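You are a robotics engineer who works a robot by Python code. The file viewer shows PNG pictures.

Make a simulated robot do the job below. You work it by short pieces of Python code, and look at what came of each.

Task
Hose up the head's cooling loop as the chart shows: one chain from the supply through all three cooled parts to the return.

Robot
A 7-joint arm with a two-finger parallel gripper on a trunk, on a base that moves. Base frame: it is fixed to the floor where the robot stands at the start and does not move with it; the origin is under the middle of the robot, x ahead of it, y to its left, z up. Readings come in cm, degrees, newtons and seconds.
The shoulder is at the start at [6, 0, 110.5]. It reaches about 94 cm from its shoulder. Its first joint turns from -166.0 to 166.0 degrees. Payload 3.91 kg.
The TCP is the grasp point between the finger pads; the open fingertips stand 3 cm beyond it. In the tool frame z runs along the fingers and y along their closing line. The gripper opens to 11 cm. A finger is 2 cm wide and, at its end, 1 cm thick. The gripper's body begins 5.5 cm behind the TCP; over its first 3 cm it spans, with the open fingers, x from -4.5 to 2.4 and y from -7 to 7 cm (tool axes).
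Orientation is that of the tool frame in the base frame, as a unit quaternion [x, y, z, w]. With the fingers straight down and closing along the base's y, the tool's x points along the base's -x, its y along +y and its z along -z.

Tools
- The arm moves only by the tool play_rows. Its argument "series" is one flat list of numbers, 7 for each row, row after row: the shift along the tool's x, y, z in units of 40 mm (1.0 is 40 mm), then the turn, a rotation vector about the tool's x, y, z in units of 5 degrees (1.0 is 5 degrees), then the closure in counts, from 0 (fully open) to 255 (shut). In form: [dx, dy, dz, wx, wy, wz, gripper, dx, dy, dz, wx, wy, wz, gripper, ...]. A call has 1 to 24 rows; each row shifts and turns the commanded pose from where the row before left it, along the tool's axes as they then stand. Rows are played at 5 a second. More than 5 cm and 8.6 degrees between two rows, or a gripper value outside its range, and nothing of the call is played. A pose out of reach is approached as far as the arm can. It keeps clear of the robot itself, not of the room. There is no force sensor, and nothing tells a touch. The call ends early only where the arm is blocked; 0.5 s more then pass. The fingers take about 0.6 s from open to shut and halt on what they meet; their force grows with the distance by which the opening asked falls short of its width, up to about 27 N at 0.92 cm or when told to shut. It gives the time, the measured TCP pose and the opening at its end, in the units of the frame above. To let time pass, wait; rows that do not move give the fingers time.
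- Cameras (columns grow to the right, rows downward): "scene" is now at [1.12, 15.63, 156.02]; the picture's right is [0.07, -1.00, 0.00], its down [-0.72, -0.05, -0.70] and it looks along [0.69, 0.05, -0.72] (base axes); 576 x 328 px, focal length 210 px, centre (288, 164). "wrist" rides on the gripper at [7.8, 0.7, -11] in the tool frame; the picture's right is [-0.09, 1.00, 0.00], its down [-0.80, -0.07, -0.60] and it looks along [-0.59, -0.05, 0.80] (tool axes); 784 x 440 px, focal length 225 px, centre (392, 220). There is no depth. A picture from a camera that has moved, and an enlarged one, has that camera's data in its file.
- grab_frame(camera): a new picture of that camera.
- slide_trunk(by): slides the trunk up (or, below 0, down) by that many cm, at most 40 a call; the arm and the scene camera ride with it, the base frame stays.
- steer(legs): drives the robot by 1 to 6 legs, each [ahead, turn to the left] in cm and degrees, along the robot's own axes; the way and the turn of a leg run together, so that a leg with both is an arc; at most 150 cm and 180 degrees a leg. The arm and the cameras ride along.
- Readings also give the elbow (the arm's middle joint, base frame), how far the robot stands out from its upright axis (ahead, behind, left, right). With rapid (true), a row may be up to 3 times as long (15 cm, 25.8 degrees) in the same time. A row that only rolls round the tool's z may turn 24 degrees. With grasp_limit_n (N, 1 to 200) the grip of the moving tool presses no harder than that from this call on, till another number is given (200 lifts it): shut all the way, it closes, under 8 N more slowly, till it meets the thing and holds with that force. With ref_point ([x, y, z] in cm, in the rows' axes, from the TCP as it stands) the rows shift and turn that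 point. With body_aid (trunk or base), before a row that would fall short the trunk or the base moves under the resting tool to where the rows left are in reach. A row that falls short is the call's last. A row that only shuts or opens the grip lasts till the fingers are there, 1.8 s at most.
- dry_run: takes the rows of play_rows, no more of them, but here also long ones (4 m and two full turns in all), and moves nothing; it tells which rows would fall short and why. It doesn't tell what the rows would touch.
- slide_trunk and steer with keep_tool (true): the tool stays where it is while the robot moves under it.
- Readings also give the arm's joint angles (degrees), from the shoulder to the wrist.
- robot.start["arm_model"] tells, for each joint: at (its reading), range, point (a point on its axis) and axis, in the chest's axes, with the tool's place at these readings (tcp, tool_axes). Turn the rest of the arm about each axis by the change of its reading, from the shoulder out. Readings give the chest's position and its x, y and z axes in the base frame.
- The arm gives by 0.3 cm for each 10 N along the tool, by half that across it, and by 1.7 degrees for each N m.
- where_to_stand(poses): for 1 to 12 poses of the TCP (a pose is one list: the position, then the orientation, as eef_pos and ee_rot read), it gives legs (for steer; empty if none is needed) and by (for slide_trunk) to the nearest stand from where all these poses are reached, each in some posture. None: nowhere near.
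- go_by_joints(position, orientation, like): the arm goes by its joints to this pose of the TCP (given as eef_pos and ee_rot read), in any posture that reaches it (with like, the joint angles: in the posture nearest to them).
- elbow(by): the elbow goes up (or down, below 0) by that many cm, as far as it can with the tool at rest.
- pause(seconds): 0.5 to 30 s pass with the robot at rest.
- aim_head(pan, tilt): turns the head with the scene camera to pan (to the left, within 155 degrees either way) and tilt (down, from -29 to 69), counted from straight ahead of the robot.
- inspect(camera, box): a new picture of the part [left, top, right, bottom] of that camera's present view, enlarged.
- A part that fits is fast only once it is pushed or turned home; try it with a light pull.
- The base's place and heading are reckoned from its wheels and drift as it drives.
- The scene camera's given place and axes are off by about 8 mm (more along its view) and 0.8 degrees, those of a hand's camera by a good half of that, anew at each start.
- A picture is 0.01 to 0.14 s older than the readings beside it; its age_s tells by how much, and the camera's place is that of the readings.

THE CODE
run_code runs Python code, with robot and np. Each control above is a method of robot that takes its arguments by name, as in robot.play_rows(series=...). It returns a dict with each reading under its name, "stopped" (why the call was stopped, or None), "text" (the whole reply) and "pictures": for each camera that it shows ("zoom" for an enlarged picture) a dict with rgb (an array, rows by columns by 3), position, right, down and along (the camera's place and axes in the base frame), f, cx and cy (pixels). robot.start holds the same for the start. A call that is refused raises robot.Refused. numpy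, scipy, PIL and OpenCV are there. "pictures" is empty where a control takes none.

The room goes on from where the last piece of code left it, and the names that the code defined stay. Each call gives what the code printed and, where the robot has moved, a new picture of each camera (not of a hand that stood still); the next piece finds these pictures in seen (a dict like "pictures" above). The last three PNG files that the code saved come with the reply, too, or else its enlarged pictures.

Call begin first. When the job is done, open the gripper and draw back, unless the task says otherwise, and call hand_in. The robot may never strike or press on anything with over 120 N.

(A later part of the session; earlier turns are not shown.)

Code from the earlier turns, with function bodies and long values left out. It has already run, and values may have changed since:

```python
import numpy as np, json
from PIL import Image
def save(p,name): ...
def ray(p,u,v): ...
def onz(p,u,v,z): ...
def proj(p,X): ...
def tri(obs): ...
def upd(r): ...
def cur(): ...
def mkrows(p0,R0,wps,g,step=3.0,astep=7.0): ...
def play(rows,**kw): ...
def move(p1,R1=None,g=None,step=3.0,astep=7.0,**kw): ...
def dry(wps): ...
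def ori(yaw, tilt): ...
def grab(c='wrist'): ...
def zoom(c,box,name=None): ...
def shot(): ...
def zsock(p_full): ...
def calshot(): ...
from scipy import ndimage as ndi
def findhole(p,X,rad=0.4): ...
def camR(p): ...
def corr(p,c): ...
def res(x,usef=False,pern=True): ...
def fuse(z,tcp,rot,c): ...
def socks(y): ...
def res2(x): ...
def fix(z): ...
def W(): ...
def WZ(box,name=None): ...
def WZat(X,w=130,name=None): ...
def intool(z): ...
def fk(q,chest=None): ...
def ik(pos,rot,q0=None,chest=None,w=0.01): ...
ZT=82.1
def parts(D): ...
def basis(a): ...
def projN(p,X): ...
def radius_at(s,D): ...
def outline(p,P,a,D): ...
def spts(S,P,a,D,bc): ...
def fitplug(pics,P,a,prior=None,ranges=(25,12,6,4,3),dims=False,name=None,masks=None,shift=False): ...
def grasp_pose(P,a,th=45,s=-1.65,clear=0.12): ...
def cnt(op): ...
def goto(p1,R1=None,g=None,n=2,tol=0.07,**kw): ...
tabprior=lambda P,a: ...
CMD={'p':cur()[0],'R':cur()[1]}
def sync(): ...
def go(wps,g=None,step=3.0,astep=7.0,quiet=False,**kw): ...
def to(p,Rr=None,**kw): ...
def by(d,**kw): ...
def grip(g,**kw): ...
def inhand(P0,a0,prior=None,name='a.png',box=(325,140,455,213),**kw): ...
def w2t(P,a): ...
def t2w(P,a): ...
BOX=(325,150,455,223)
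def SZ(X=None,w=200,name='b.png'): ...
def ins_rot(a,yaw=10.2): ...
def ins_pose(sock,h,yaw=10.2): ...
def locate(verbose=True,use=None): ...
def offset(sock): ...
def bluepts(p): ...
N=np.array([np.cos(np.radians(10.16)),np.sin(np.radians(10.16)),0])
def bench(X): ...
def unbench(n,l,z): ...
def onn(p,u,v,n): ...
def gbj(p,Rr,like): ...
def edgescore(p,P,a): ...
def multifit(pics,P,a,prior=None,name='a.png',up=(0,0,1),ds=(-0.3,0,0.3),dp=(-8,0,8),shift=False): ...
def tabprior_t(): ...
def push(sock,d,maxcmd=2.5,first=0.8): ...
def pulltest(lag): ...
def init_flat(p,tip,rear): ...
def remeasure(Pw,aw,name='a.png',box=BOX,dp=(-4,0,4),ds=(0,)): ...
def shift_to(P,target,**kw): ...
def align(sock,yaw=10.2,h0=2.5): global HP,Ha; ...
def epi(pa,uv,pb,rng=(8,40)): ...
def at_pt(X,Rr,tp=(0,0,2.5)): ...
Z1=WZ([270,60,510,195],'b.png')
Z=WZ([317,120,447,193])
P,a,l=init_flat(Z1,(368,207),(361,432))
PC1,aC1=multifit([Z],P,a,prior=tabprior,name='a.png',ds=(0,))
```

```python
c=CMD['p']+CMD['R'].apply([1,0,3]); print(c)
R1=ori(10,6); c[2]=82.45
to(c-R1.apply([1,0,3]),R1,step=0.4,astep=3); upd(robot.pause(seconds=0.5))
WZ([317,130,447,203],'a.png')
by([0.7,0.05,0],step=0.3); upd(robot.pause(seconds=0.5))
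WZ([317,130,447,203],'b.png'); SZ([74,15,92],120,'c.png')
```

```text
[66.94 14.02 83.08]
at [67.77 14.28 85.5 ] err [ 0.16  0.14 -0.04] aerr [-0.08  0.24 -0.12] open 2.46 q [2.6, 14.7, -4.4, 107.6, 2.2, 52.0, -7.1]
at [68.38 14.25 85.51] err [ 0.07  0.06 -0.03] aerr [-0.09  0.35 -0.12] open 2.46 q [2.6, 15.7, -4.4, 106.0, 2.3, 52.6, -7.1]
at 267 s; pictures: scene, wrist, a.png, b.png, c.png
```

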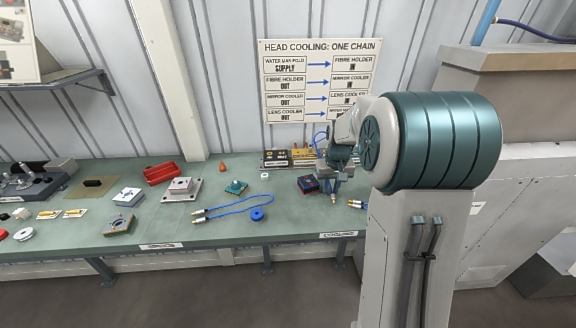

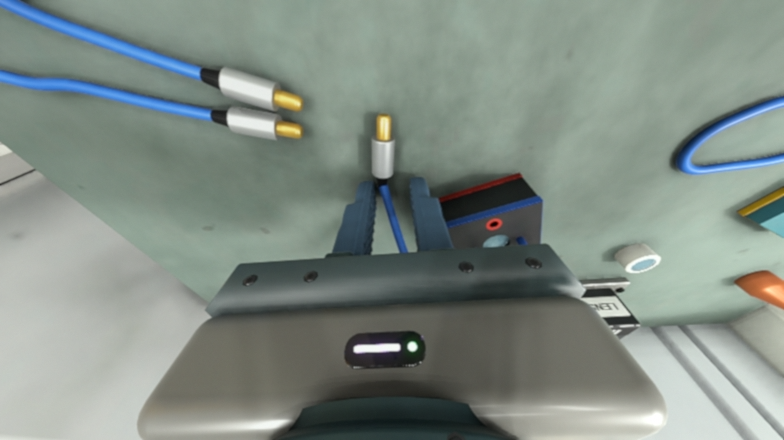

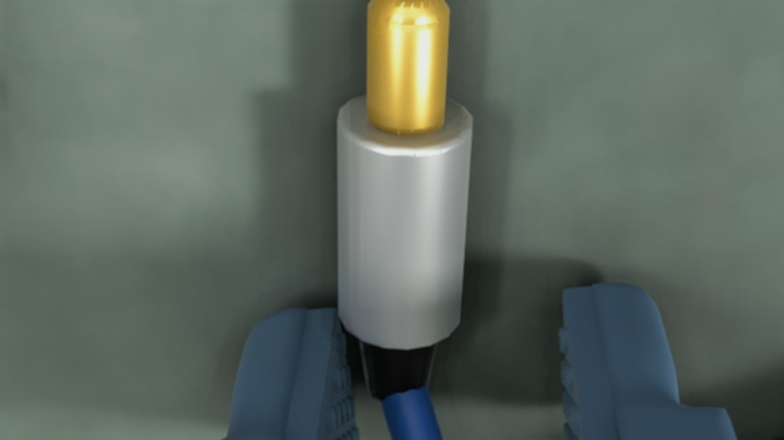

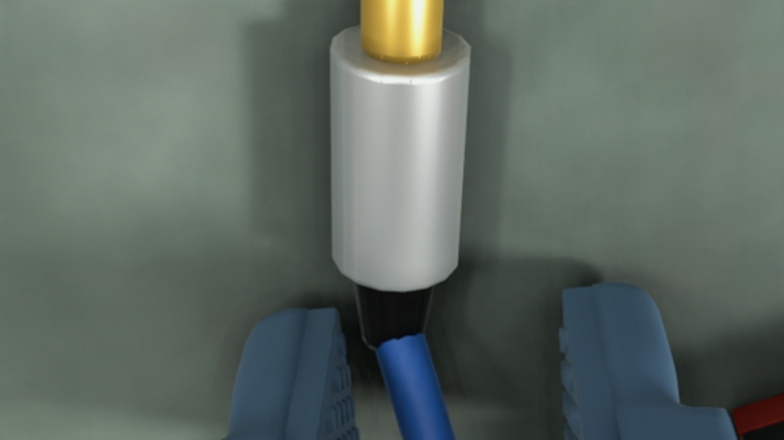

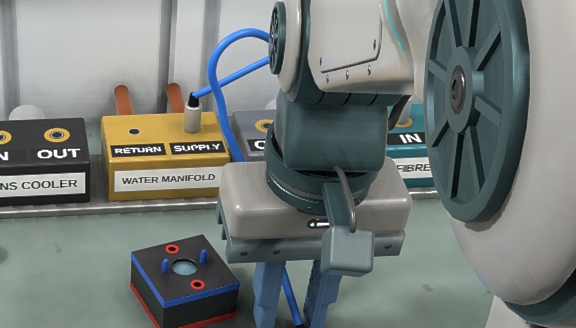

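```python
Z=WZ([317,112,447,185])
PC1,aC1=multifit([Z],PC1+[1.0,0.1,-0.1],[-1,0.03,0],prior=tabprior,name='a.png',ds=(-0.3,0,0.3),dp=(0,)); print(PC1,aC1)
yaw0=np.degrees(np.arctan2(-aC1[1],-aC1[0])); print(yaw0)
PIV=np.array([-0.57,0,2.6])
R1=ori(yaw0+3,0); c=PC1-1.6*aC1; c[2]=ZT+0.72
err=cur()[0]-CMD['p']
mid=c-R1.apply(PIV)-err+[2.3,0.1,0.05]
to(mid,R1,step=0.4,astep=3)
to(c-R1.apply(PIV)-err+[0,0,0.03],R1,step=0.5)
WZ([317,150,447,223],'b.png')
```

```text
scores [np.float64(0.84), np.float64(0.76), np.float64(0.7)]
[64.92 13.24 82.77] [-1.    0.06 -0.02]
-3.557112120793318
at [68.2  13.31 85.33] err [ 0.02  0.12 -0.15] aerr [-0.11  0.   -0.36] open 2.46 q [1.9, 18.3, -6.6, 102.4, 2.3, 59.6, 2.2]
at [65.96 13.27 85.35] err [ 0.08  0.18 -0.11] aerr [-0.23  0.   -0.25] open 2.46 q [1.5, 15.2, -6.6, 106.9, 1.9, 58.2, 2.5]
at 270 s; pictures: scene, wrist, a.png, b.png
```

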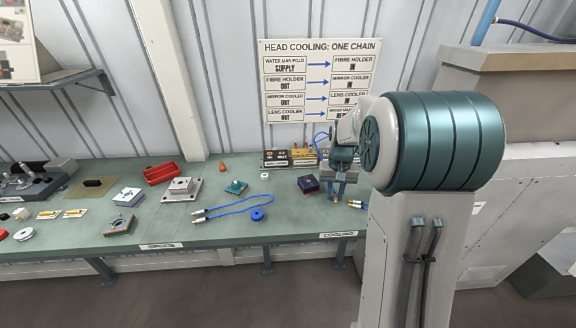

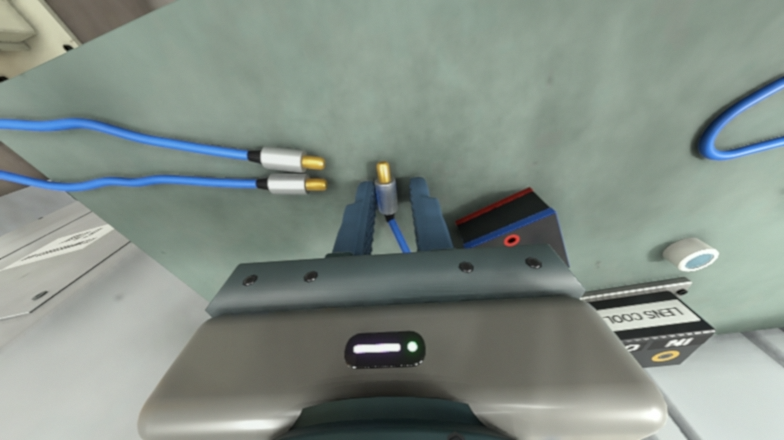

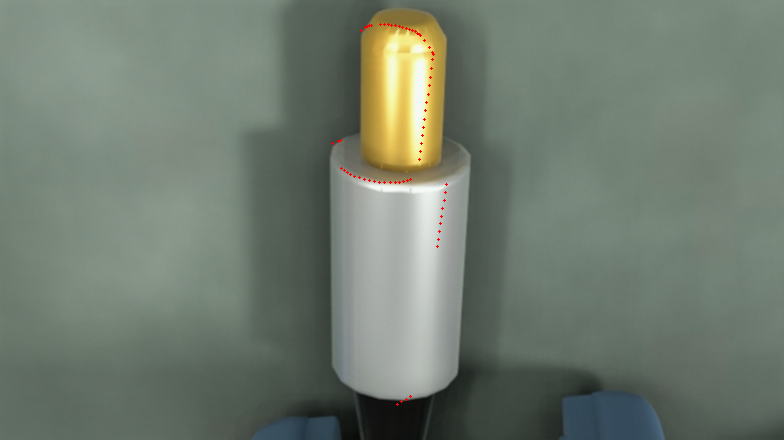

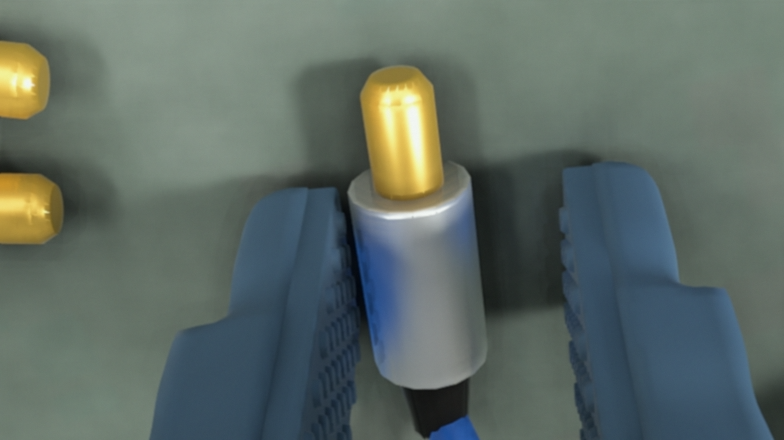

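```python
grip(255,grasp_limit_n=3)
by([0,0,1.0],step=0.5)
Z=WZ(BOX); HP,Ha=multifit([intool(Z)],[1.0,0,2.6],[1,0,0],name='a.png',dp=(-5,0,5)); print(HP,Ha)
R1=ori(4,0)
to([58.5,13.2,86.5],R1,step=1.0)
Z=WZ(BOX); HP,Ha=multifit([intool(Z)],HP,Ha,name='b.png',ds=(0,),dp=(-5,0,5)); print(HP,Ha)
SZ([66,15,90],120,'c.png')
```

```text
opening 1.36
at [65.96 13.24 86.44] err [ 0.08  0.15 -0.02] aerr [-0.23  0.   -0.25] open 1.36 q [1.5, 14.6, -6.6, 105.9, 1.7, 59.9, 2.7]
scores [np.float64(0.79), np.float64(0.7), np.float64(0.7), np.float64(0.69), np.float64(0.64), np.float64(0.63), np.float64(0.41), np.float64(0.41), np.float64(0.41)]
[0.37 0.   2.97] [ 0.97 -0.    0.24]
at [58.45 13.19 86.38] err [-0.05 -0.01 -0.12] aerr [-0.24  0.22  0.13] open 1.36 q [0.7, 4.4, -5.8, 119.1, 0.3, 56.9, 0.1]
scores [np.float64(0.99), np.float64(0.97), np.float64(0.71)]
[0.18 0.01 2.85] [0.96 0.01 0.3 ]
at 275 s; pictures: scene, wrist, a.png, b.png, c.png
```

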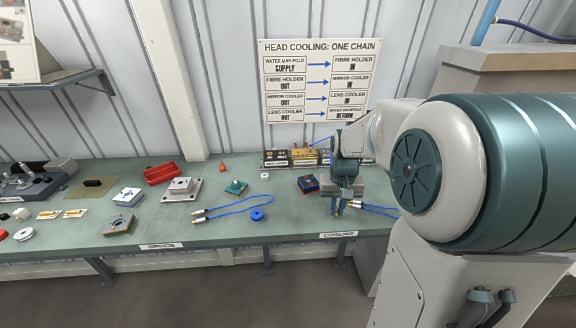

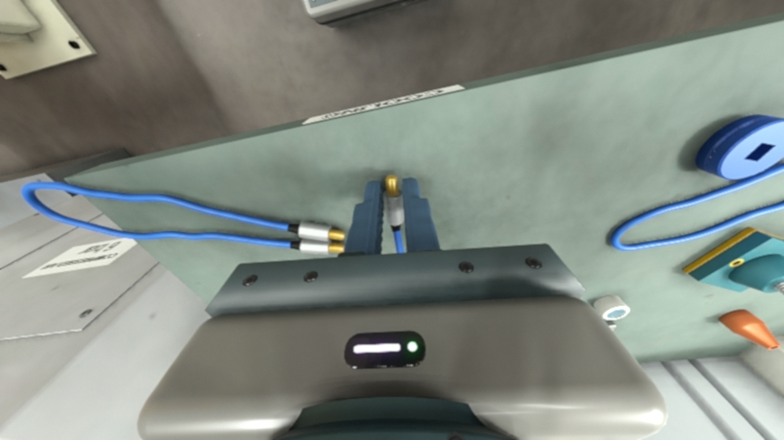

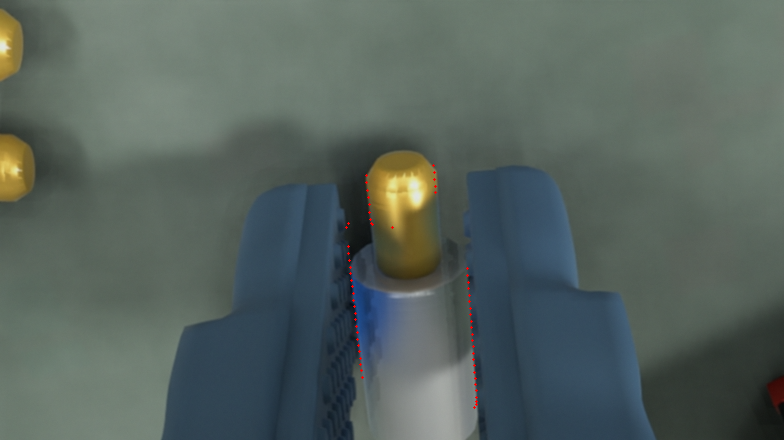

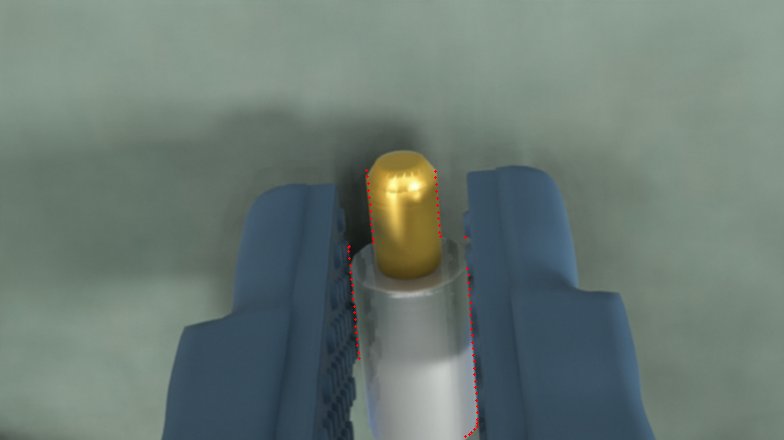

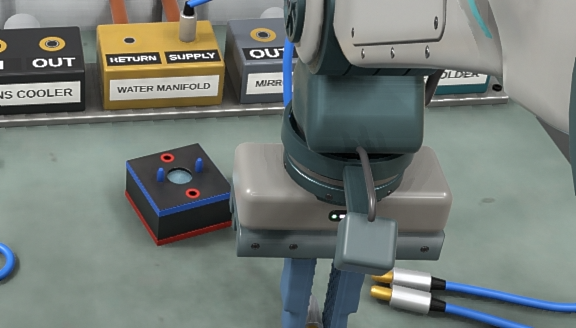

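```python
BOX2=(325,160,455,233)
Z=WZ(BOX2); HP,Ha=multifit([intool(Z)],[0.1,0,2.5],[1,0,0],name='a.png',dp=(-5,0,5)); print(HP,Ha)
R1=ori(6,0)
to([68.5,12.2,86.5],R1,step=1.0)
zz=ZT+0.72+HP[2]-1.2*Ha[2]
to([68.5,12.2,zz+0.08],R1,step=0.4)
grip(cnt(1.7)); upd(robot.pause(seconds=0.5))
WZ(BOX2,'b.png')
```

```text
scores [np.float64(1.71), np.float64(1.71), np.float64(1.7), np.float64(1.7), np.float64(1.7), np.float64(1.49), np.float64(1.39), np.float64(1.3), np.float64(1.26)]
[0.05 0.02 2.57] [ 1.    0.01 -0.01]
at [68.55 12.23 86.59] err [0.05 0.03 0.09] aerr [-0.11 -0.12  0.07] open 1.36 q [3.4, 18.0, -6.2, 100.9, 2.0, 61.2, -5.6]
at [68.63 12.2  85.46] err [ 0.13  0.   -0.03] aerr [-0.11 -0.12  0.07] open 1.36 q [3.4, 18.6, -6.2, 101.8, 2.1, 59.6, -5.6]
opening 1.64
at 279 s; pictures: scene, wrist, a.png, b.png
```

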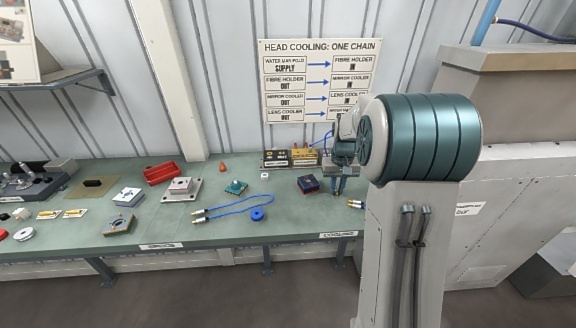

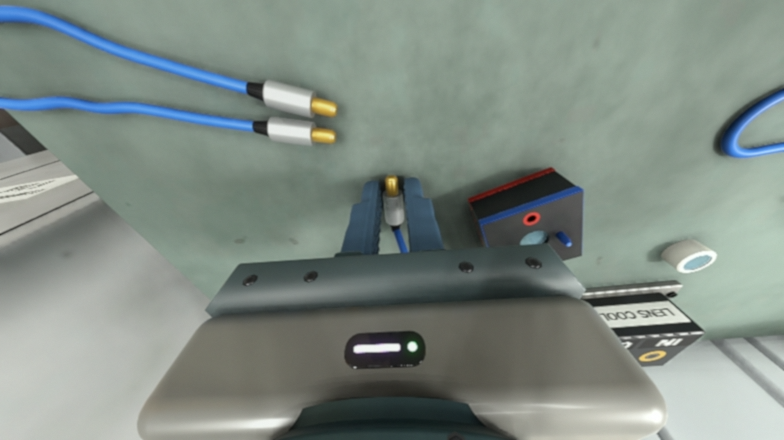

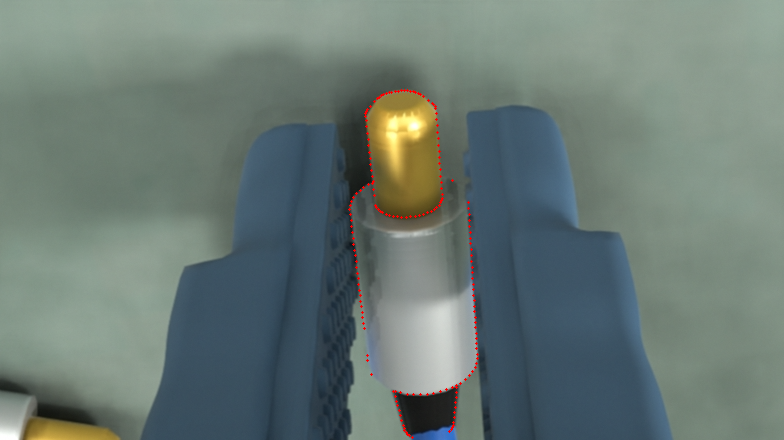

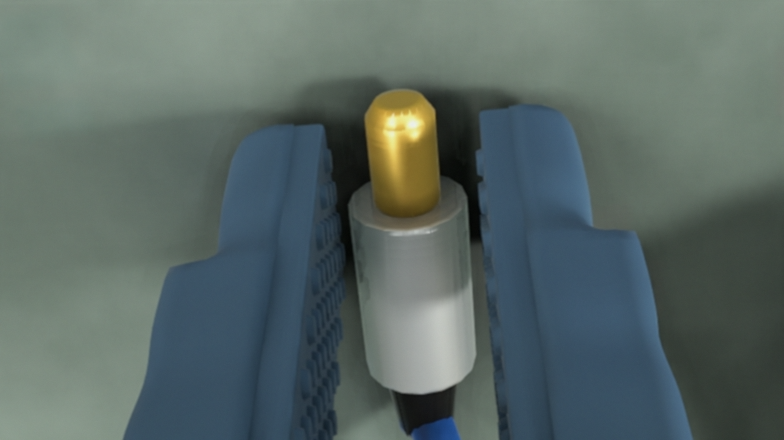

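```python
by(CMD['R'].apply([-1.15,0,0]),step=0.3)
grip(255,grasp_limit_n=3)
Z=WZ(BOX); HP,Ha=multifit([intool(Z)],[1.15,0,2.57],[1,0,0],name='a.png',dp=(0,),ds=(-.6,-.3,0,.3)); print(HP,Ha)
by([0,0,0.8],step=0.5)
R1=ori(3,0)
to([59.3,13.0,86.3],R1,step=1.0)
Z=WZ(BOX); HP,Ha=multifit([intool(Z)],HP,Ha,name='b.png',ds=(0,),dp=(-5,0,5)); print(HP,Ha)
```

```text
at [69.52 12.31 85.49] err [-0.12 -0.01  0.  ] aerr [-0.11 -0.12  0.07] open 1.64 q [3.5, 20.1, -6.1, 99.6, 2.3, 60.4, -5.6]
opening 1.38
scores [np.float64(1.65), np.float64(1.39), np.float64(1.22), np.float64(1.04)]
[1.08 0.01 2.7 ] [ 1.   -0.    0.01]
at [69.58 12.42 86.25] err [-0.06  0.1  -0.04] aerr [-0.11 -0.01  0.07] open 1.38 q [3.5, 19.6, -6.1, 98.8, 2.2, 61.6, -5.5]
at [59.33 13.08 86.18] err [ 0.03  0.08 -0.12] aerr [-0.23 -0.01 -0.02] open 1.38 q [0.9, 5.5, -6.0, 118.3, 0.4, 56.3, 0.7]
scores [np.float64(1.65), np.float64(1.65), np.float64(1.65)]
[1.08 0.01 2.68] [ 1.   -0.   -0.01]
at 285 s; pictures: scene, wrist, a.png, b.png
```

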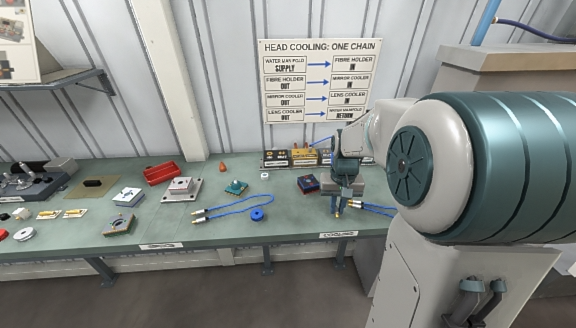

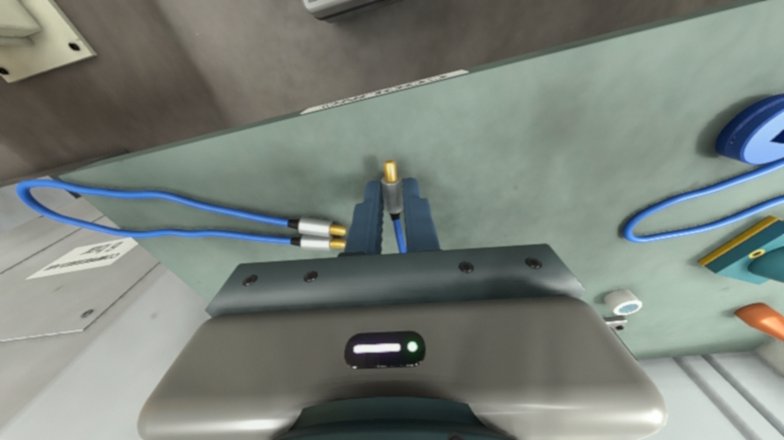

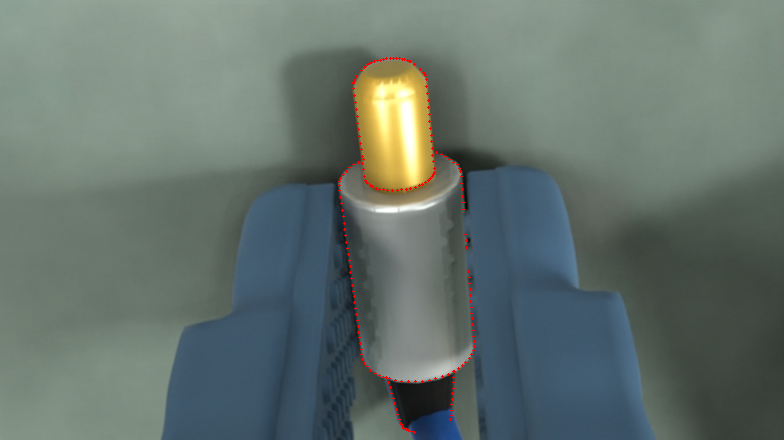

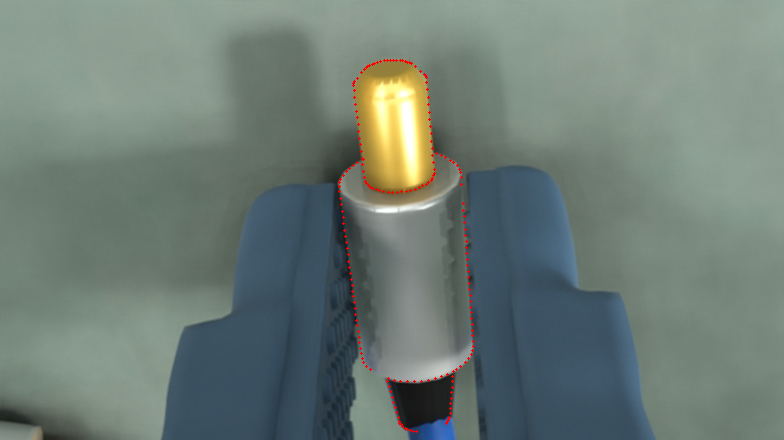

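```python
PIV=np.array([-0.3,0,2.62])
c=CMD['p']+CMD['R'].apply(PIV); c[2]=ZT+0.70+0.1
to(c-CMD['R'].apply(PIV),step=0.4)
grip(255,grasp_limit_n=1.5)
def lean(t0,t1,yaw,c):
    wps=[]
    for t_ in np.linspace(t0,t1,max(2,int(abs(t1-t0)/3)+1))[1:]:
        Rr=ori(yaw,t_); p=c-Rr.apply(PIV); low=(p+Rr.apply([-1,0,3]))[2]
        p[2]+=max(0,ZT+0.15-low); wps.append((p,Rr))
    go(wps,step=0.5,astep=3.5)
lean(0,-21,3,c)
Z=WZ(BOX); HP,Ha=multifit([intool(Z)],[0.95,0,3.1],[0.94,0,0.3],name='a.png',ds=(-.3,0,.3),dp=(-8,0,8)); print(HP,Ha,np.degrees(np.arctan2(Ha[0],Ha[2])),t2w(HP,Ha))
```

```text
at [59.49 13.01 85.5 ] err [ 0.19  0.01 -0.02] aerr [-0.23 -0.01 -0.02] open 1.38 q [0.9, 6.1, -6.0, 118.8, 0.5, 55.1, 0.6]
opening 1.38
at [60.28 13.11 85.44] err [ 0.02  0.06 -0.01] aerr [-0.36  0.08  0.1 ] open 1.38 q [1.8, 18.4, -5.9, 104.5, 1.5, 78.2, -0.7]
scores [np.float64(1.69), np.float64(1.69), np.float64(1.65), np.float64(1.41), np.float64(1.24), np.float64(1.24), np.float64(1.15), np.float64(1.1), np.float64(1.02)]
[1.15 0.03 2.55] [1.   0.   0.06] 86.45035691114111 (array([58.29, 13.02, 83.47]), array([-0.95, -0.05,  0.3 ]))
at 287 s; pictures: scene, wrist, a.png
```

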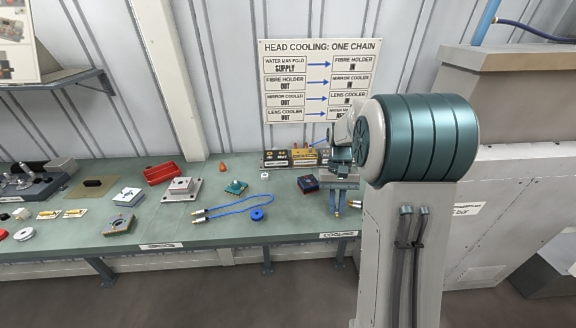

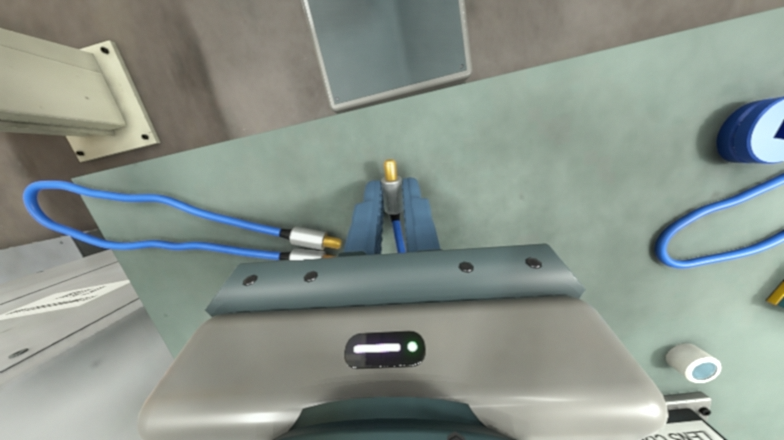

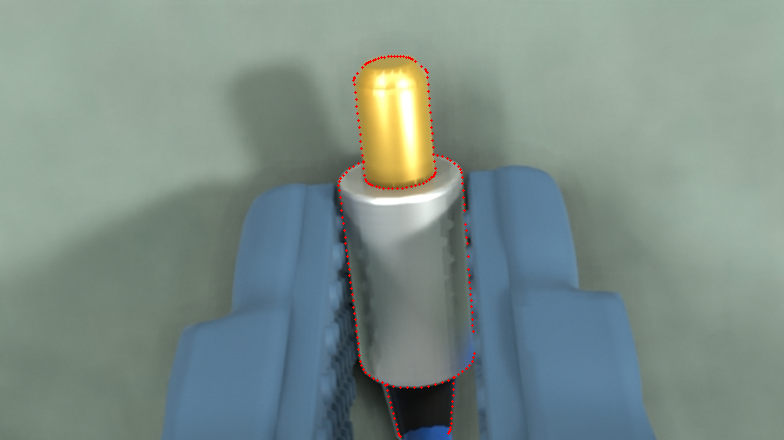

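```python
lean(-21,-36,3,c)
Z=WZ(BOX); HP,Ha=multifit([intool(Z)],HP,Ha,name='a.png',ds=(-.2,.2),dp=(-12,-6,0,6,12)); print(HP,Ha,np.degrees(np.arctan2(Ha[0],Ha[2])),t2w(HP,Ha))
lean(-36,-48,3,c)
Z=WZ(BOX); HP,Ha=multifit([intool(Z)],HP,Ha,name='b.png',ds=(-.2,.2),dp=(-12,-6,0,6,12)); print(HP,Ha,np.degrees(np.arctan2(Ha[0],Ha[2])),t2w(HP,Ha))
SZ([66,15,86],100,'c.png')
```

```text
at [61.18 13.16 85.12] err [ 0.28  0.08 -0.14] aerr [-0.31 -0.12  0.11] open 1.39 q [2.6, 27.5, -5.7, 95.2, 2.0, 93.4, -1.3]
scores [np.float64(1.63), np.float64(1.63), np.float64(1.63), np.float64(1.59), np.float64(1.54), np.float64(1.48), np.float64(1.48), np.float64(1.46), np.float64(1.0), np.float64(0.99)]
[1.17 0.02 2.63] [0.98 0.   0.18] 79.47861836618996 (array([58.7 , 13.04, 83.68]), array([-0.9 , -0.04,  0.43]))
at [61.44 13.22 84.91] err [ 0.1   0.11 -0.09] aerr [-0.12 -0.1  -0.19] open 1.38 q [1.9, 34.6, -7.4, 88.7, 2.7, 104.9, -2.3]
scores [np.float64(1.56), np.float64(1.56), np.float64(1.55), np.float64(1.55), np.float64(1.54), np.float64(1.44), np.float64(1.43), np.float64(1.42), np.float64(1.0), np.float64(1.0)]
[1.17 0.02 2.73] [0.96 0.   0.27] 74.28670277225318 (array([58.63, 13.1 , 83.95]), array([-0.85, -0.04,  0.53]))
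at 290 s; pictures: scene, wrist, a.png, b.png, c.png
```

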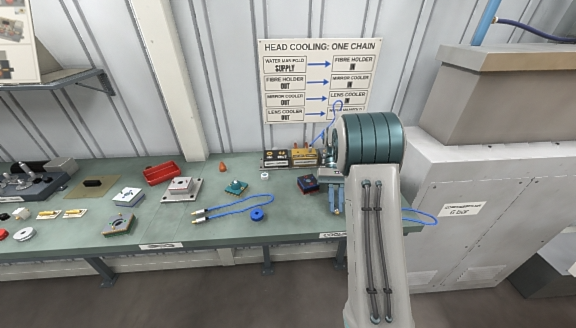

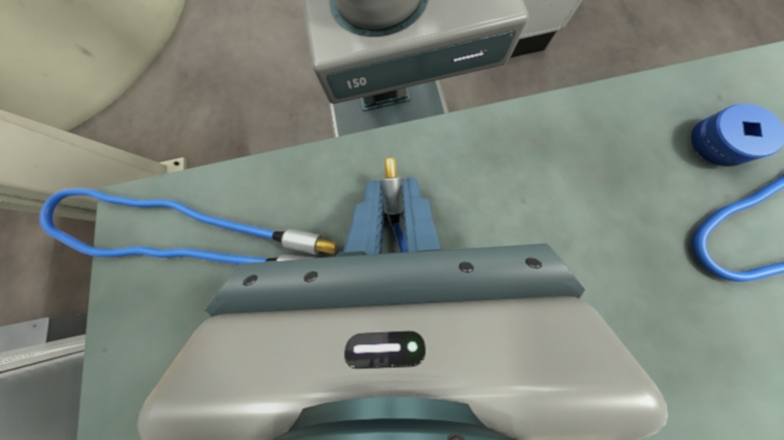

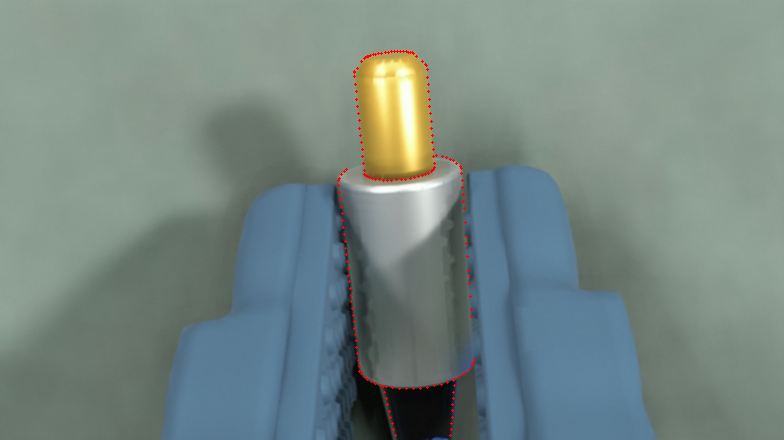

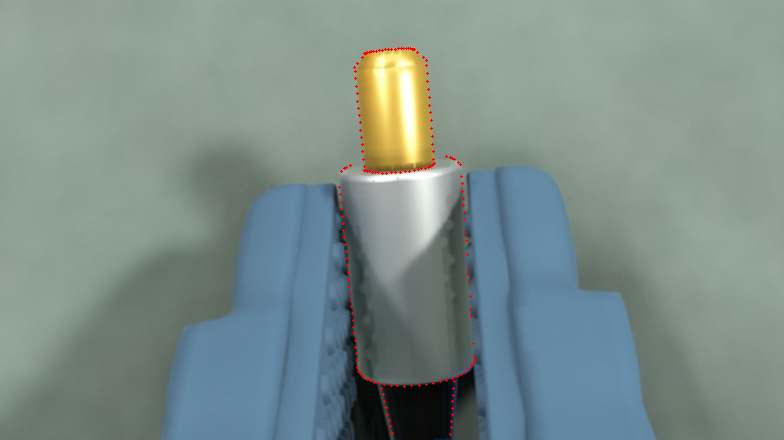

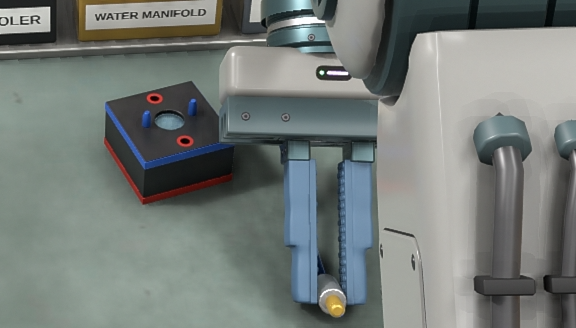

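```python
grip(255,grasp_limit_n=4)
def edgefit(box):
    Z=WZ(box); im=np.asarray(Z['rgb']).astype(float); g=ndi.gaussian_filter(im[...,1]-im[...,0],1.5); pts=[]
    for u in list(range(20,280,20))+list(range(520,780,20)):
        dg=np.gradient(g[:,u]); v=dg[5:-5].argmax()+5; pts.append(bench(onz(Z,u+.5,v+.5,ZT)))
    return Z,np.array(pts)
Z,pts=edgefit([250,60,560,234]); print(pts[:,:2].T)
by([0,0,2],step=0.7)
to([57.5,13,87.5],ori(10.16,-20),step=1.0,astep=4)
Z,pts=edgefit([250,70,560,244]); print(pts[:,:2].T); save(Z,'a.png')
```

```text
opening 1.38
[[-27.77 -27.52 -33.98 -33.97 -34.   -33.98 -33.97 -33.96 -33.99 -33.98
  -33.96 -40.13 -40.15 -33.98 -33.97 -33.96 -33.98 -33.97 -33.96 -33.98
  -33.97 -33.96 -33.98 -33.97 -33.96 -33.95]
 [  8.08   8.69   9.85  10.52  11.19  11.86  12.53  13.19  13.86  14.52
   15.19  16.76  17.46  24.93  25.56  26.2   26.84  27.47  28.1   28.73
   29.36  29.98  30.61  31.23  31.85  32.47]]
at [61.46 13.26 87.  ] err [ 0.12  0.15 -0.  ] aerr [-0.23  0.15 -0.14] open 1.38 q [1.8, 33.3, -7.5, 87.6, 2.6, 107.6, -2.2]
at [57.53 13.07 87.37] err [ 0.03  0.07 -0.13] aerr [-0.31 -0.14 -0.08] open 1.38 q [-0.2, 12.8, -6.4, 108.7, -0.7, 78.4, -5.2]
[[-28.14 -27.83 -27.52 -27.21 -34.12 -34.13 -34.13 -34.13 -34.14 -34.14
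  -34.15 -34.15 -34.12 -34.15 -34.15 -34.15 -34.13 -34.13 -34.14 -34.14
  -34.14 -34.15 -34.15 -34.16 -34.13 -34.14]
 [  6.64   7.29   7.95   8.61  10.87  11.52  12.18  12.83  13.48  14.12
   14.76  15.4   16.04  24.07  24.67  25.27  25.87  26.46  27.05  27.64
   28.22  28.81  29.39  29.97  30.54  31.12]]
at 294 s; pictures: scene, wrist, a.png
```

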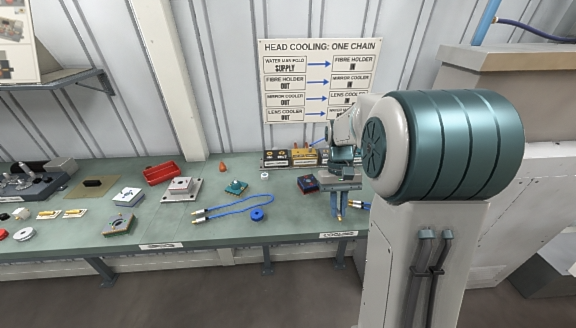

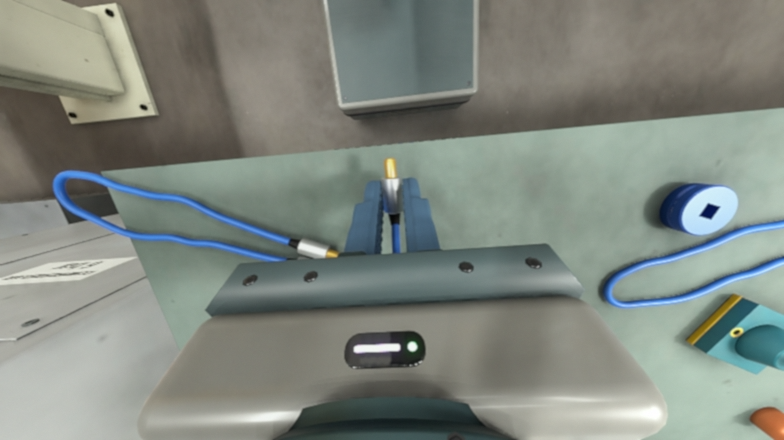

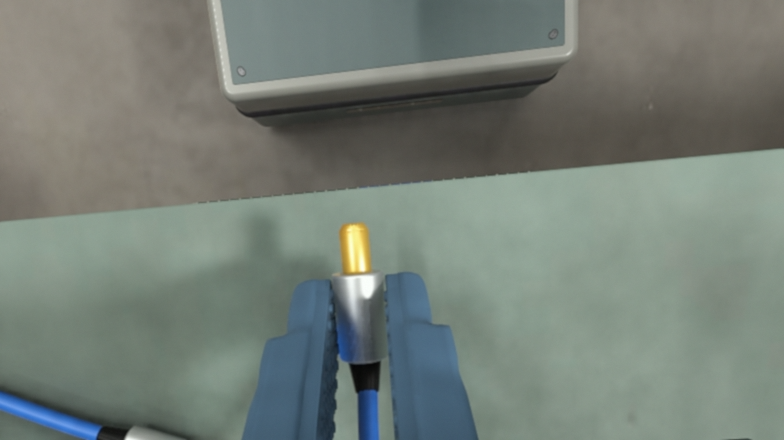

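```python
R1=ori(10.16,0)
to(unbench(-35.6,19.5,86.5),R1,step=1.0,astep=4)
to(unbench(-35.6,19.5,85.45),R1,step=0.5)
Z=WZ([300,150,480,251],'a.png'); T=intool(Z)
p,Rr=cur(); print(bench(p))
HP,Ha=multifit([intool(WZ(BOX))],HP,Ha,name='b.png',ds=(0,),dp=(-4,0,4)); print(HP,Ha)
```

```text
at [51.85 12.67 86.37] err [ 0.03  0.08 -0.13] aerr [ 0.12 -0.1  -0.18] open 1.38 q [-0.3, -5.5, -6.3, 130.0, -0.7, 55.4, -4.7]
at [51.93 12.71 85.54] err [0.11 0.12 0.09] aerr [ 0.12 -0.1  -0.18] open 1.38 q [-0.3, -4.6, -6.4, 131.0, -0.6, 53.5, -5.0]
[-35.47  19.6   85.54]
scores [np.float64(1.64), np.float64(1.64), np.float64(1.63)]
[1.16 0.02 2.73] [0.97 0.01 0.24]
at 296 s; pictures: scene, wrist, a.png, b.png
```

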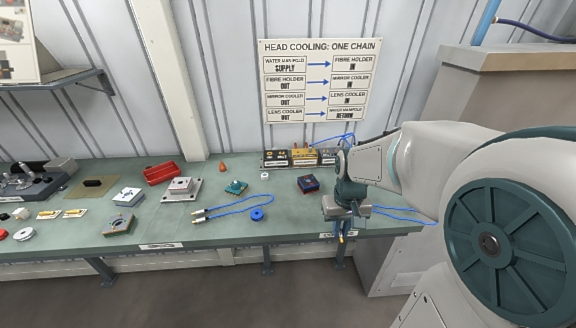

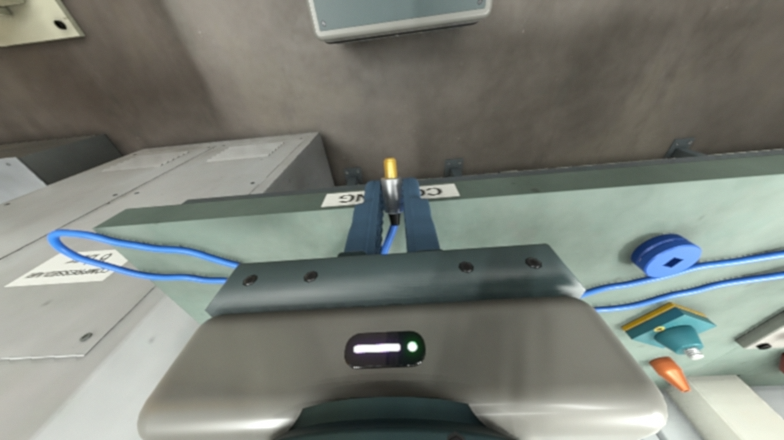

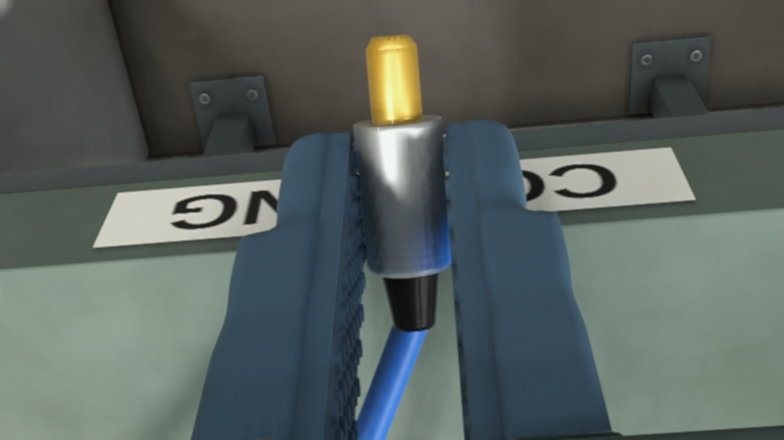

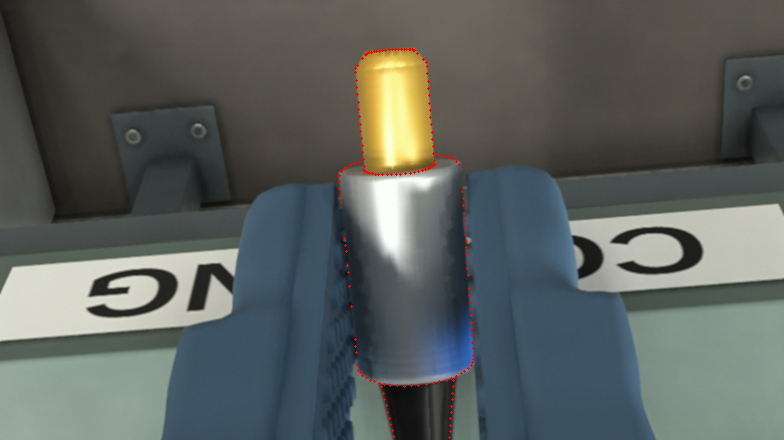

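```python
for uv in [(100,262),(700,215)]:
    X=onz(Z,*uv,ZT); print(bench(X),w2t(X,X)[0])
grip(255,grasp_limit_n=1.5)
by(-N*0.05+[0,0,-1.0],step=0.25)
ims=[]
for i in range(2):
    by([0,0,-0.4],step=0.2)
    Zh=WZ(BOX); HP,Ha=multifit([intool(Zh)],HP,Ha,name='a.png',ds=(0,),dp=(-12,-6,0,6,12)); print(HP,Ha,np.degrees(np.arctan2(Ha[0],Ha[2]))); ims.append(np.array(Image.open('a.png')))
Image.fromarray(np.vstack(ims)).save('a.png')
```

```text
[-34.01  13.96  82.1 ] [-1.47 -5.64  3.43]
[-34.    24.65  82.1 ] [-1.44  5.05  3.45]
opening 1.38
at [51.86 12.69 84.43] err [ 0.09  0.11 -0.02] aerr [ 0.12 -0.1  -0.18] open 1.39 q [-0.3, -3.7, -6.5, 132.0, -0.5, 51.7, -5.1]
at [51.89 12.81 83.94] err [ 0.12  0.23 -0.11] aerr [ 0.12 -0.1  -0.18] open 1.39 q [-0.2, -3.4, -6.5, 132.4, -0.5, 51.0, -5.1]
scores [np.float64(1.6), np.float64(1.58), np.float64(1.58), np.float64(1.58), np.float64(1.58)]
[1.13 0.02 2.81] [0.9  0.   0.44] 64.04064204526611
at [51.95 12.59 83.63] err [ 0.18  0.01 -0.02] aerr [ 0.12 -0.1  -0.18] open 1.38 q [-0.2, -3.1, -6.5, 132.7, -0.5, 50.3, -5.1]
scores [np.float64(1.68), np.float64(1.68), np.float64(1.68), np.float64(1.68), np.float64(1.67)]
[1.1  0.01 2.81] [0.83 0.01 0.55] 56.33803731273314
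at 299 s; pictures: scene, wrist, a.png
```

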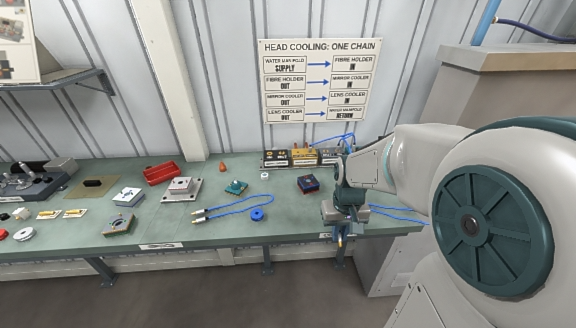

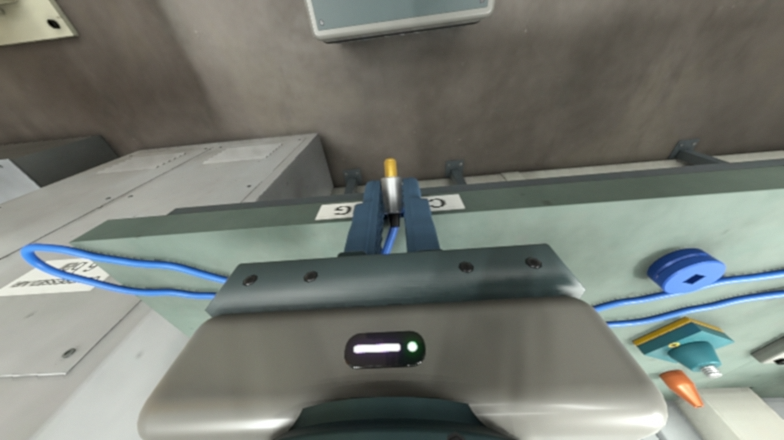

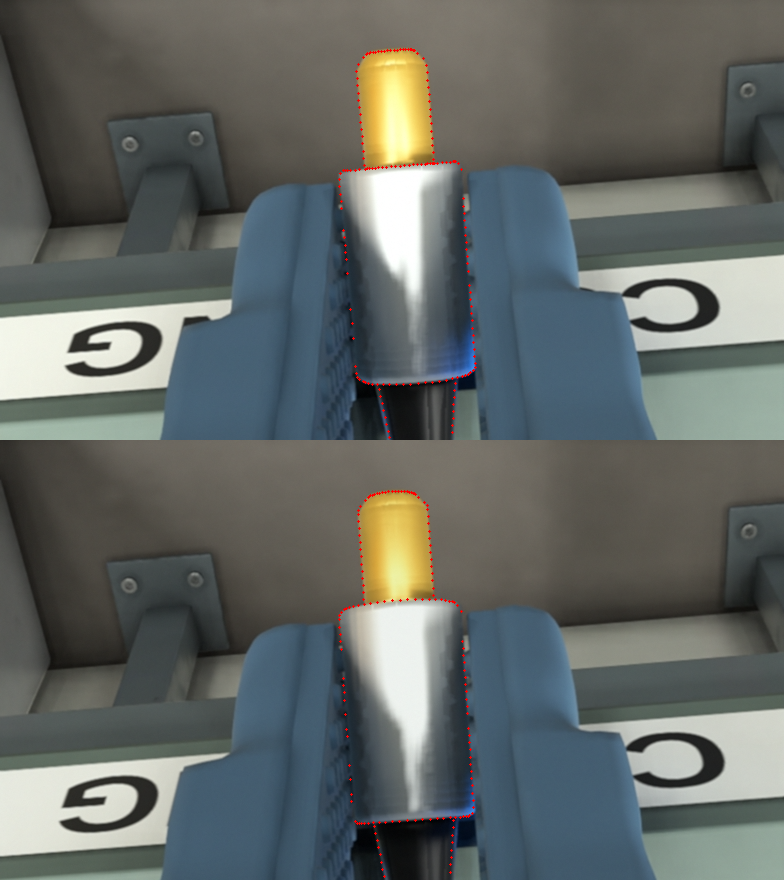

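```python
by([0,0,-0.35],step=0.2)
grip(255,grasp_limit_n=200)
by(-N*0.5+[0,0,1.5],step=0.5); by([0,0,5],step=1.2)
Zh=WZ(BOX); HP,Ha=multifit([intool(Zh)],HP,Ha,name='a.png',ds=(0,),dp=(-12,-6,0,6,12)); print(HP,Ha,np.degrees(np.arctan2(Ha[0],Ha[2])),'corner s',(np.array([1,0,3])-HP)@Ha)
p,Ri=ins_pose('Fout',3,yaw=10); print(p)
to([64,8,95],ori(10,25),step=1.5,astep=4)
SZ([76,10,94],170,'b.png')
to(p-N*10,Ri,step=1.5,astep=4)
SZ([76,10,94],170,'c.png')
```

```text
at [51.9  12.6  83.36] err [0.13 0.02 0.06] aerr [ 0.12 -0.1  -0.18] open 1.39 q [-0.2, -2.7, -6.5, 133.1, -0.4, 49.6, -5.2]
opening 1.26
at [51.31 12.63 84.79] err [ 0.03  0.14 -0.01] aerr [ 0.12 -0.1  -0.18] open 1.26 q [-0.2, -4.8, -6.5, 132.4, -0.7, 52.4, -5.0]
at [51.32 12.57 89.72] err [ 0.04  0.08 -0.08] aerr [ 0.12 -0.1  -0.18] open 1.26 q [-0.2, -8.7, -6.1, 127.2, -1.1, 61.4, -4.5]
scores [np.float64(1.73), np.float64(1.73), np.float64(1.72), np.float64(1.72), np.float64(1.72)]
[1.06 0.02 2.87] [ 0.77 -0.    0.64] 50.34190112663197 corner s 0.039240853540276094
[88.8  -0.61 94.  ]
at [64.16  8.11 94.96] err [ 0.16  0.11 -0.04] aerr [-0.25 -0.08  0.17] open 1.26 q [2.8, -4.0, -13.4, 116.9, 8.1, 42.9, -20.4]
at [79.01 -2.29 93.97] err [ 0.05  0.09 -0.03] aerr [-0.4  -0.11 -0.08] open 1.26 q [20.3, 14.7, -12.0, 105.7, 64.6, 28.4, -80.4]
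at 309 s; pictures: scene, wrist, a.png, b.png, c.png
```

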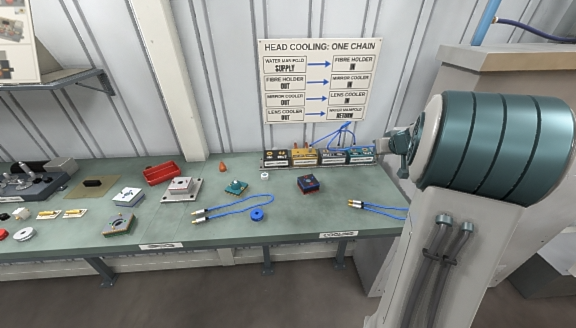

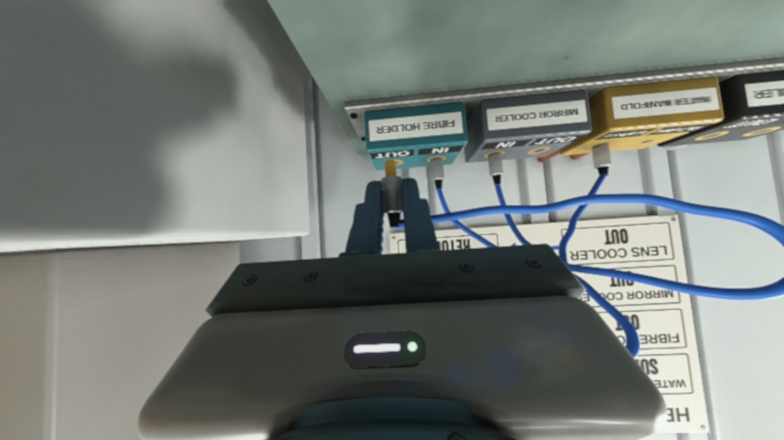

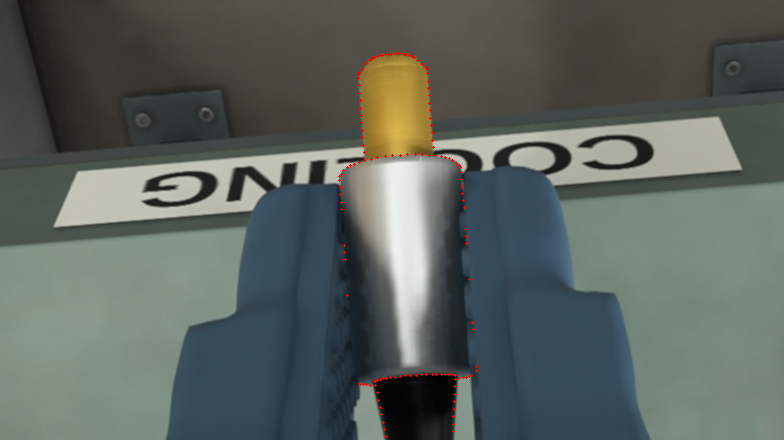

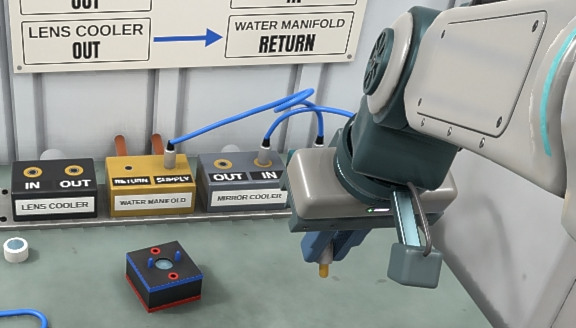

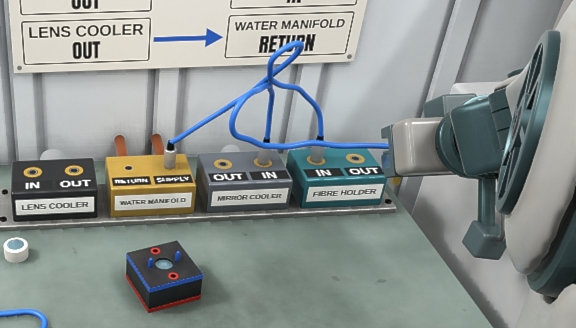

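```python
d=align('Fout',yaw=10)
SZ([80,8,92],150,'c.png')
```

```text
at [88.93 -0.54 93.64] err [0.13 0.07 0.14] aerr [-0.42  0.04 -0.09] open 1.26 q [15.5, 27.8, -13.8, 86.8, 57.2, 29.7, -66.5]
scores [np.float64(1.6), np.float64(1.6), np.float64(1.6)]
inhand [1.07 0.01 2.85] [ 0.77 -0.    0.63] before [1.06 0.02 2.87] [ 0.77 -0.    0.64]
at [88.91 -0.6  92.4 ] err [0.11 0.01 0.01] aerr [-0.34  0.26 -0.09] open 1.26 q [16.6, 28.3, -12.4, 87.8, 59.0, 28.4, -69.0]
holes ['Fout'] dx [ 0.01 -0.02  0.01 -0.01 -0.   -0.  ] res 0.007729382481215907
tip-socket [ 0.1  -0.04  1.41] axis [-0.26 -0.35]
at [88.71 -0.57 91.26] err [ 0.05  0.01 -0.08] aerr [-0.29  0.27  0.06] open 1.26 q [17.5, 28.5, -11.0, 89.2, 60.7, 27.1, -71.3]
holes [] dx [0. 0. 0. 0. 0. 0.] res None
tip-socket [-0.1   0.02  0.26] axis [-0.27 -0.29]
holes ['Fout'] dx [ 0.02 -0.01  0.04 -0.   -0.01 -0.  ] res 0.018535549549000052
tip-socket [-0.02  0.09  0.38] axis [-0.25 -0.35]
at 315 s; pictures: scene, wrist, a.png, b.png, c.png
```

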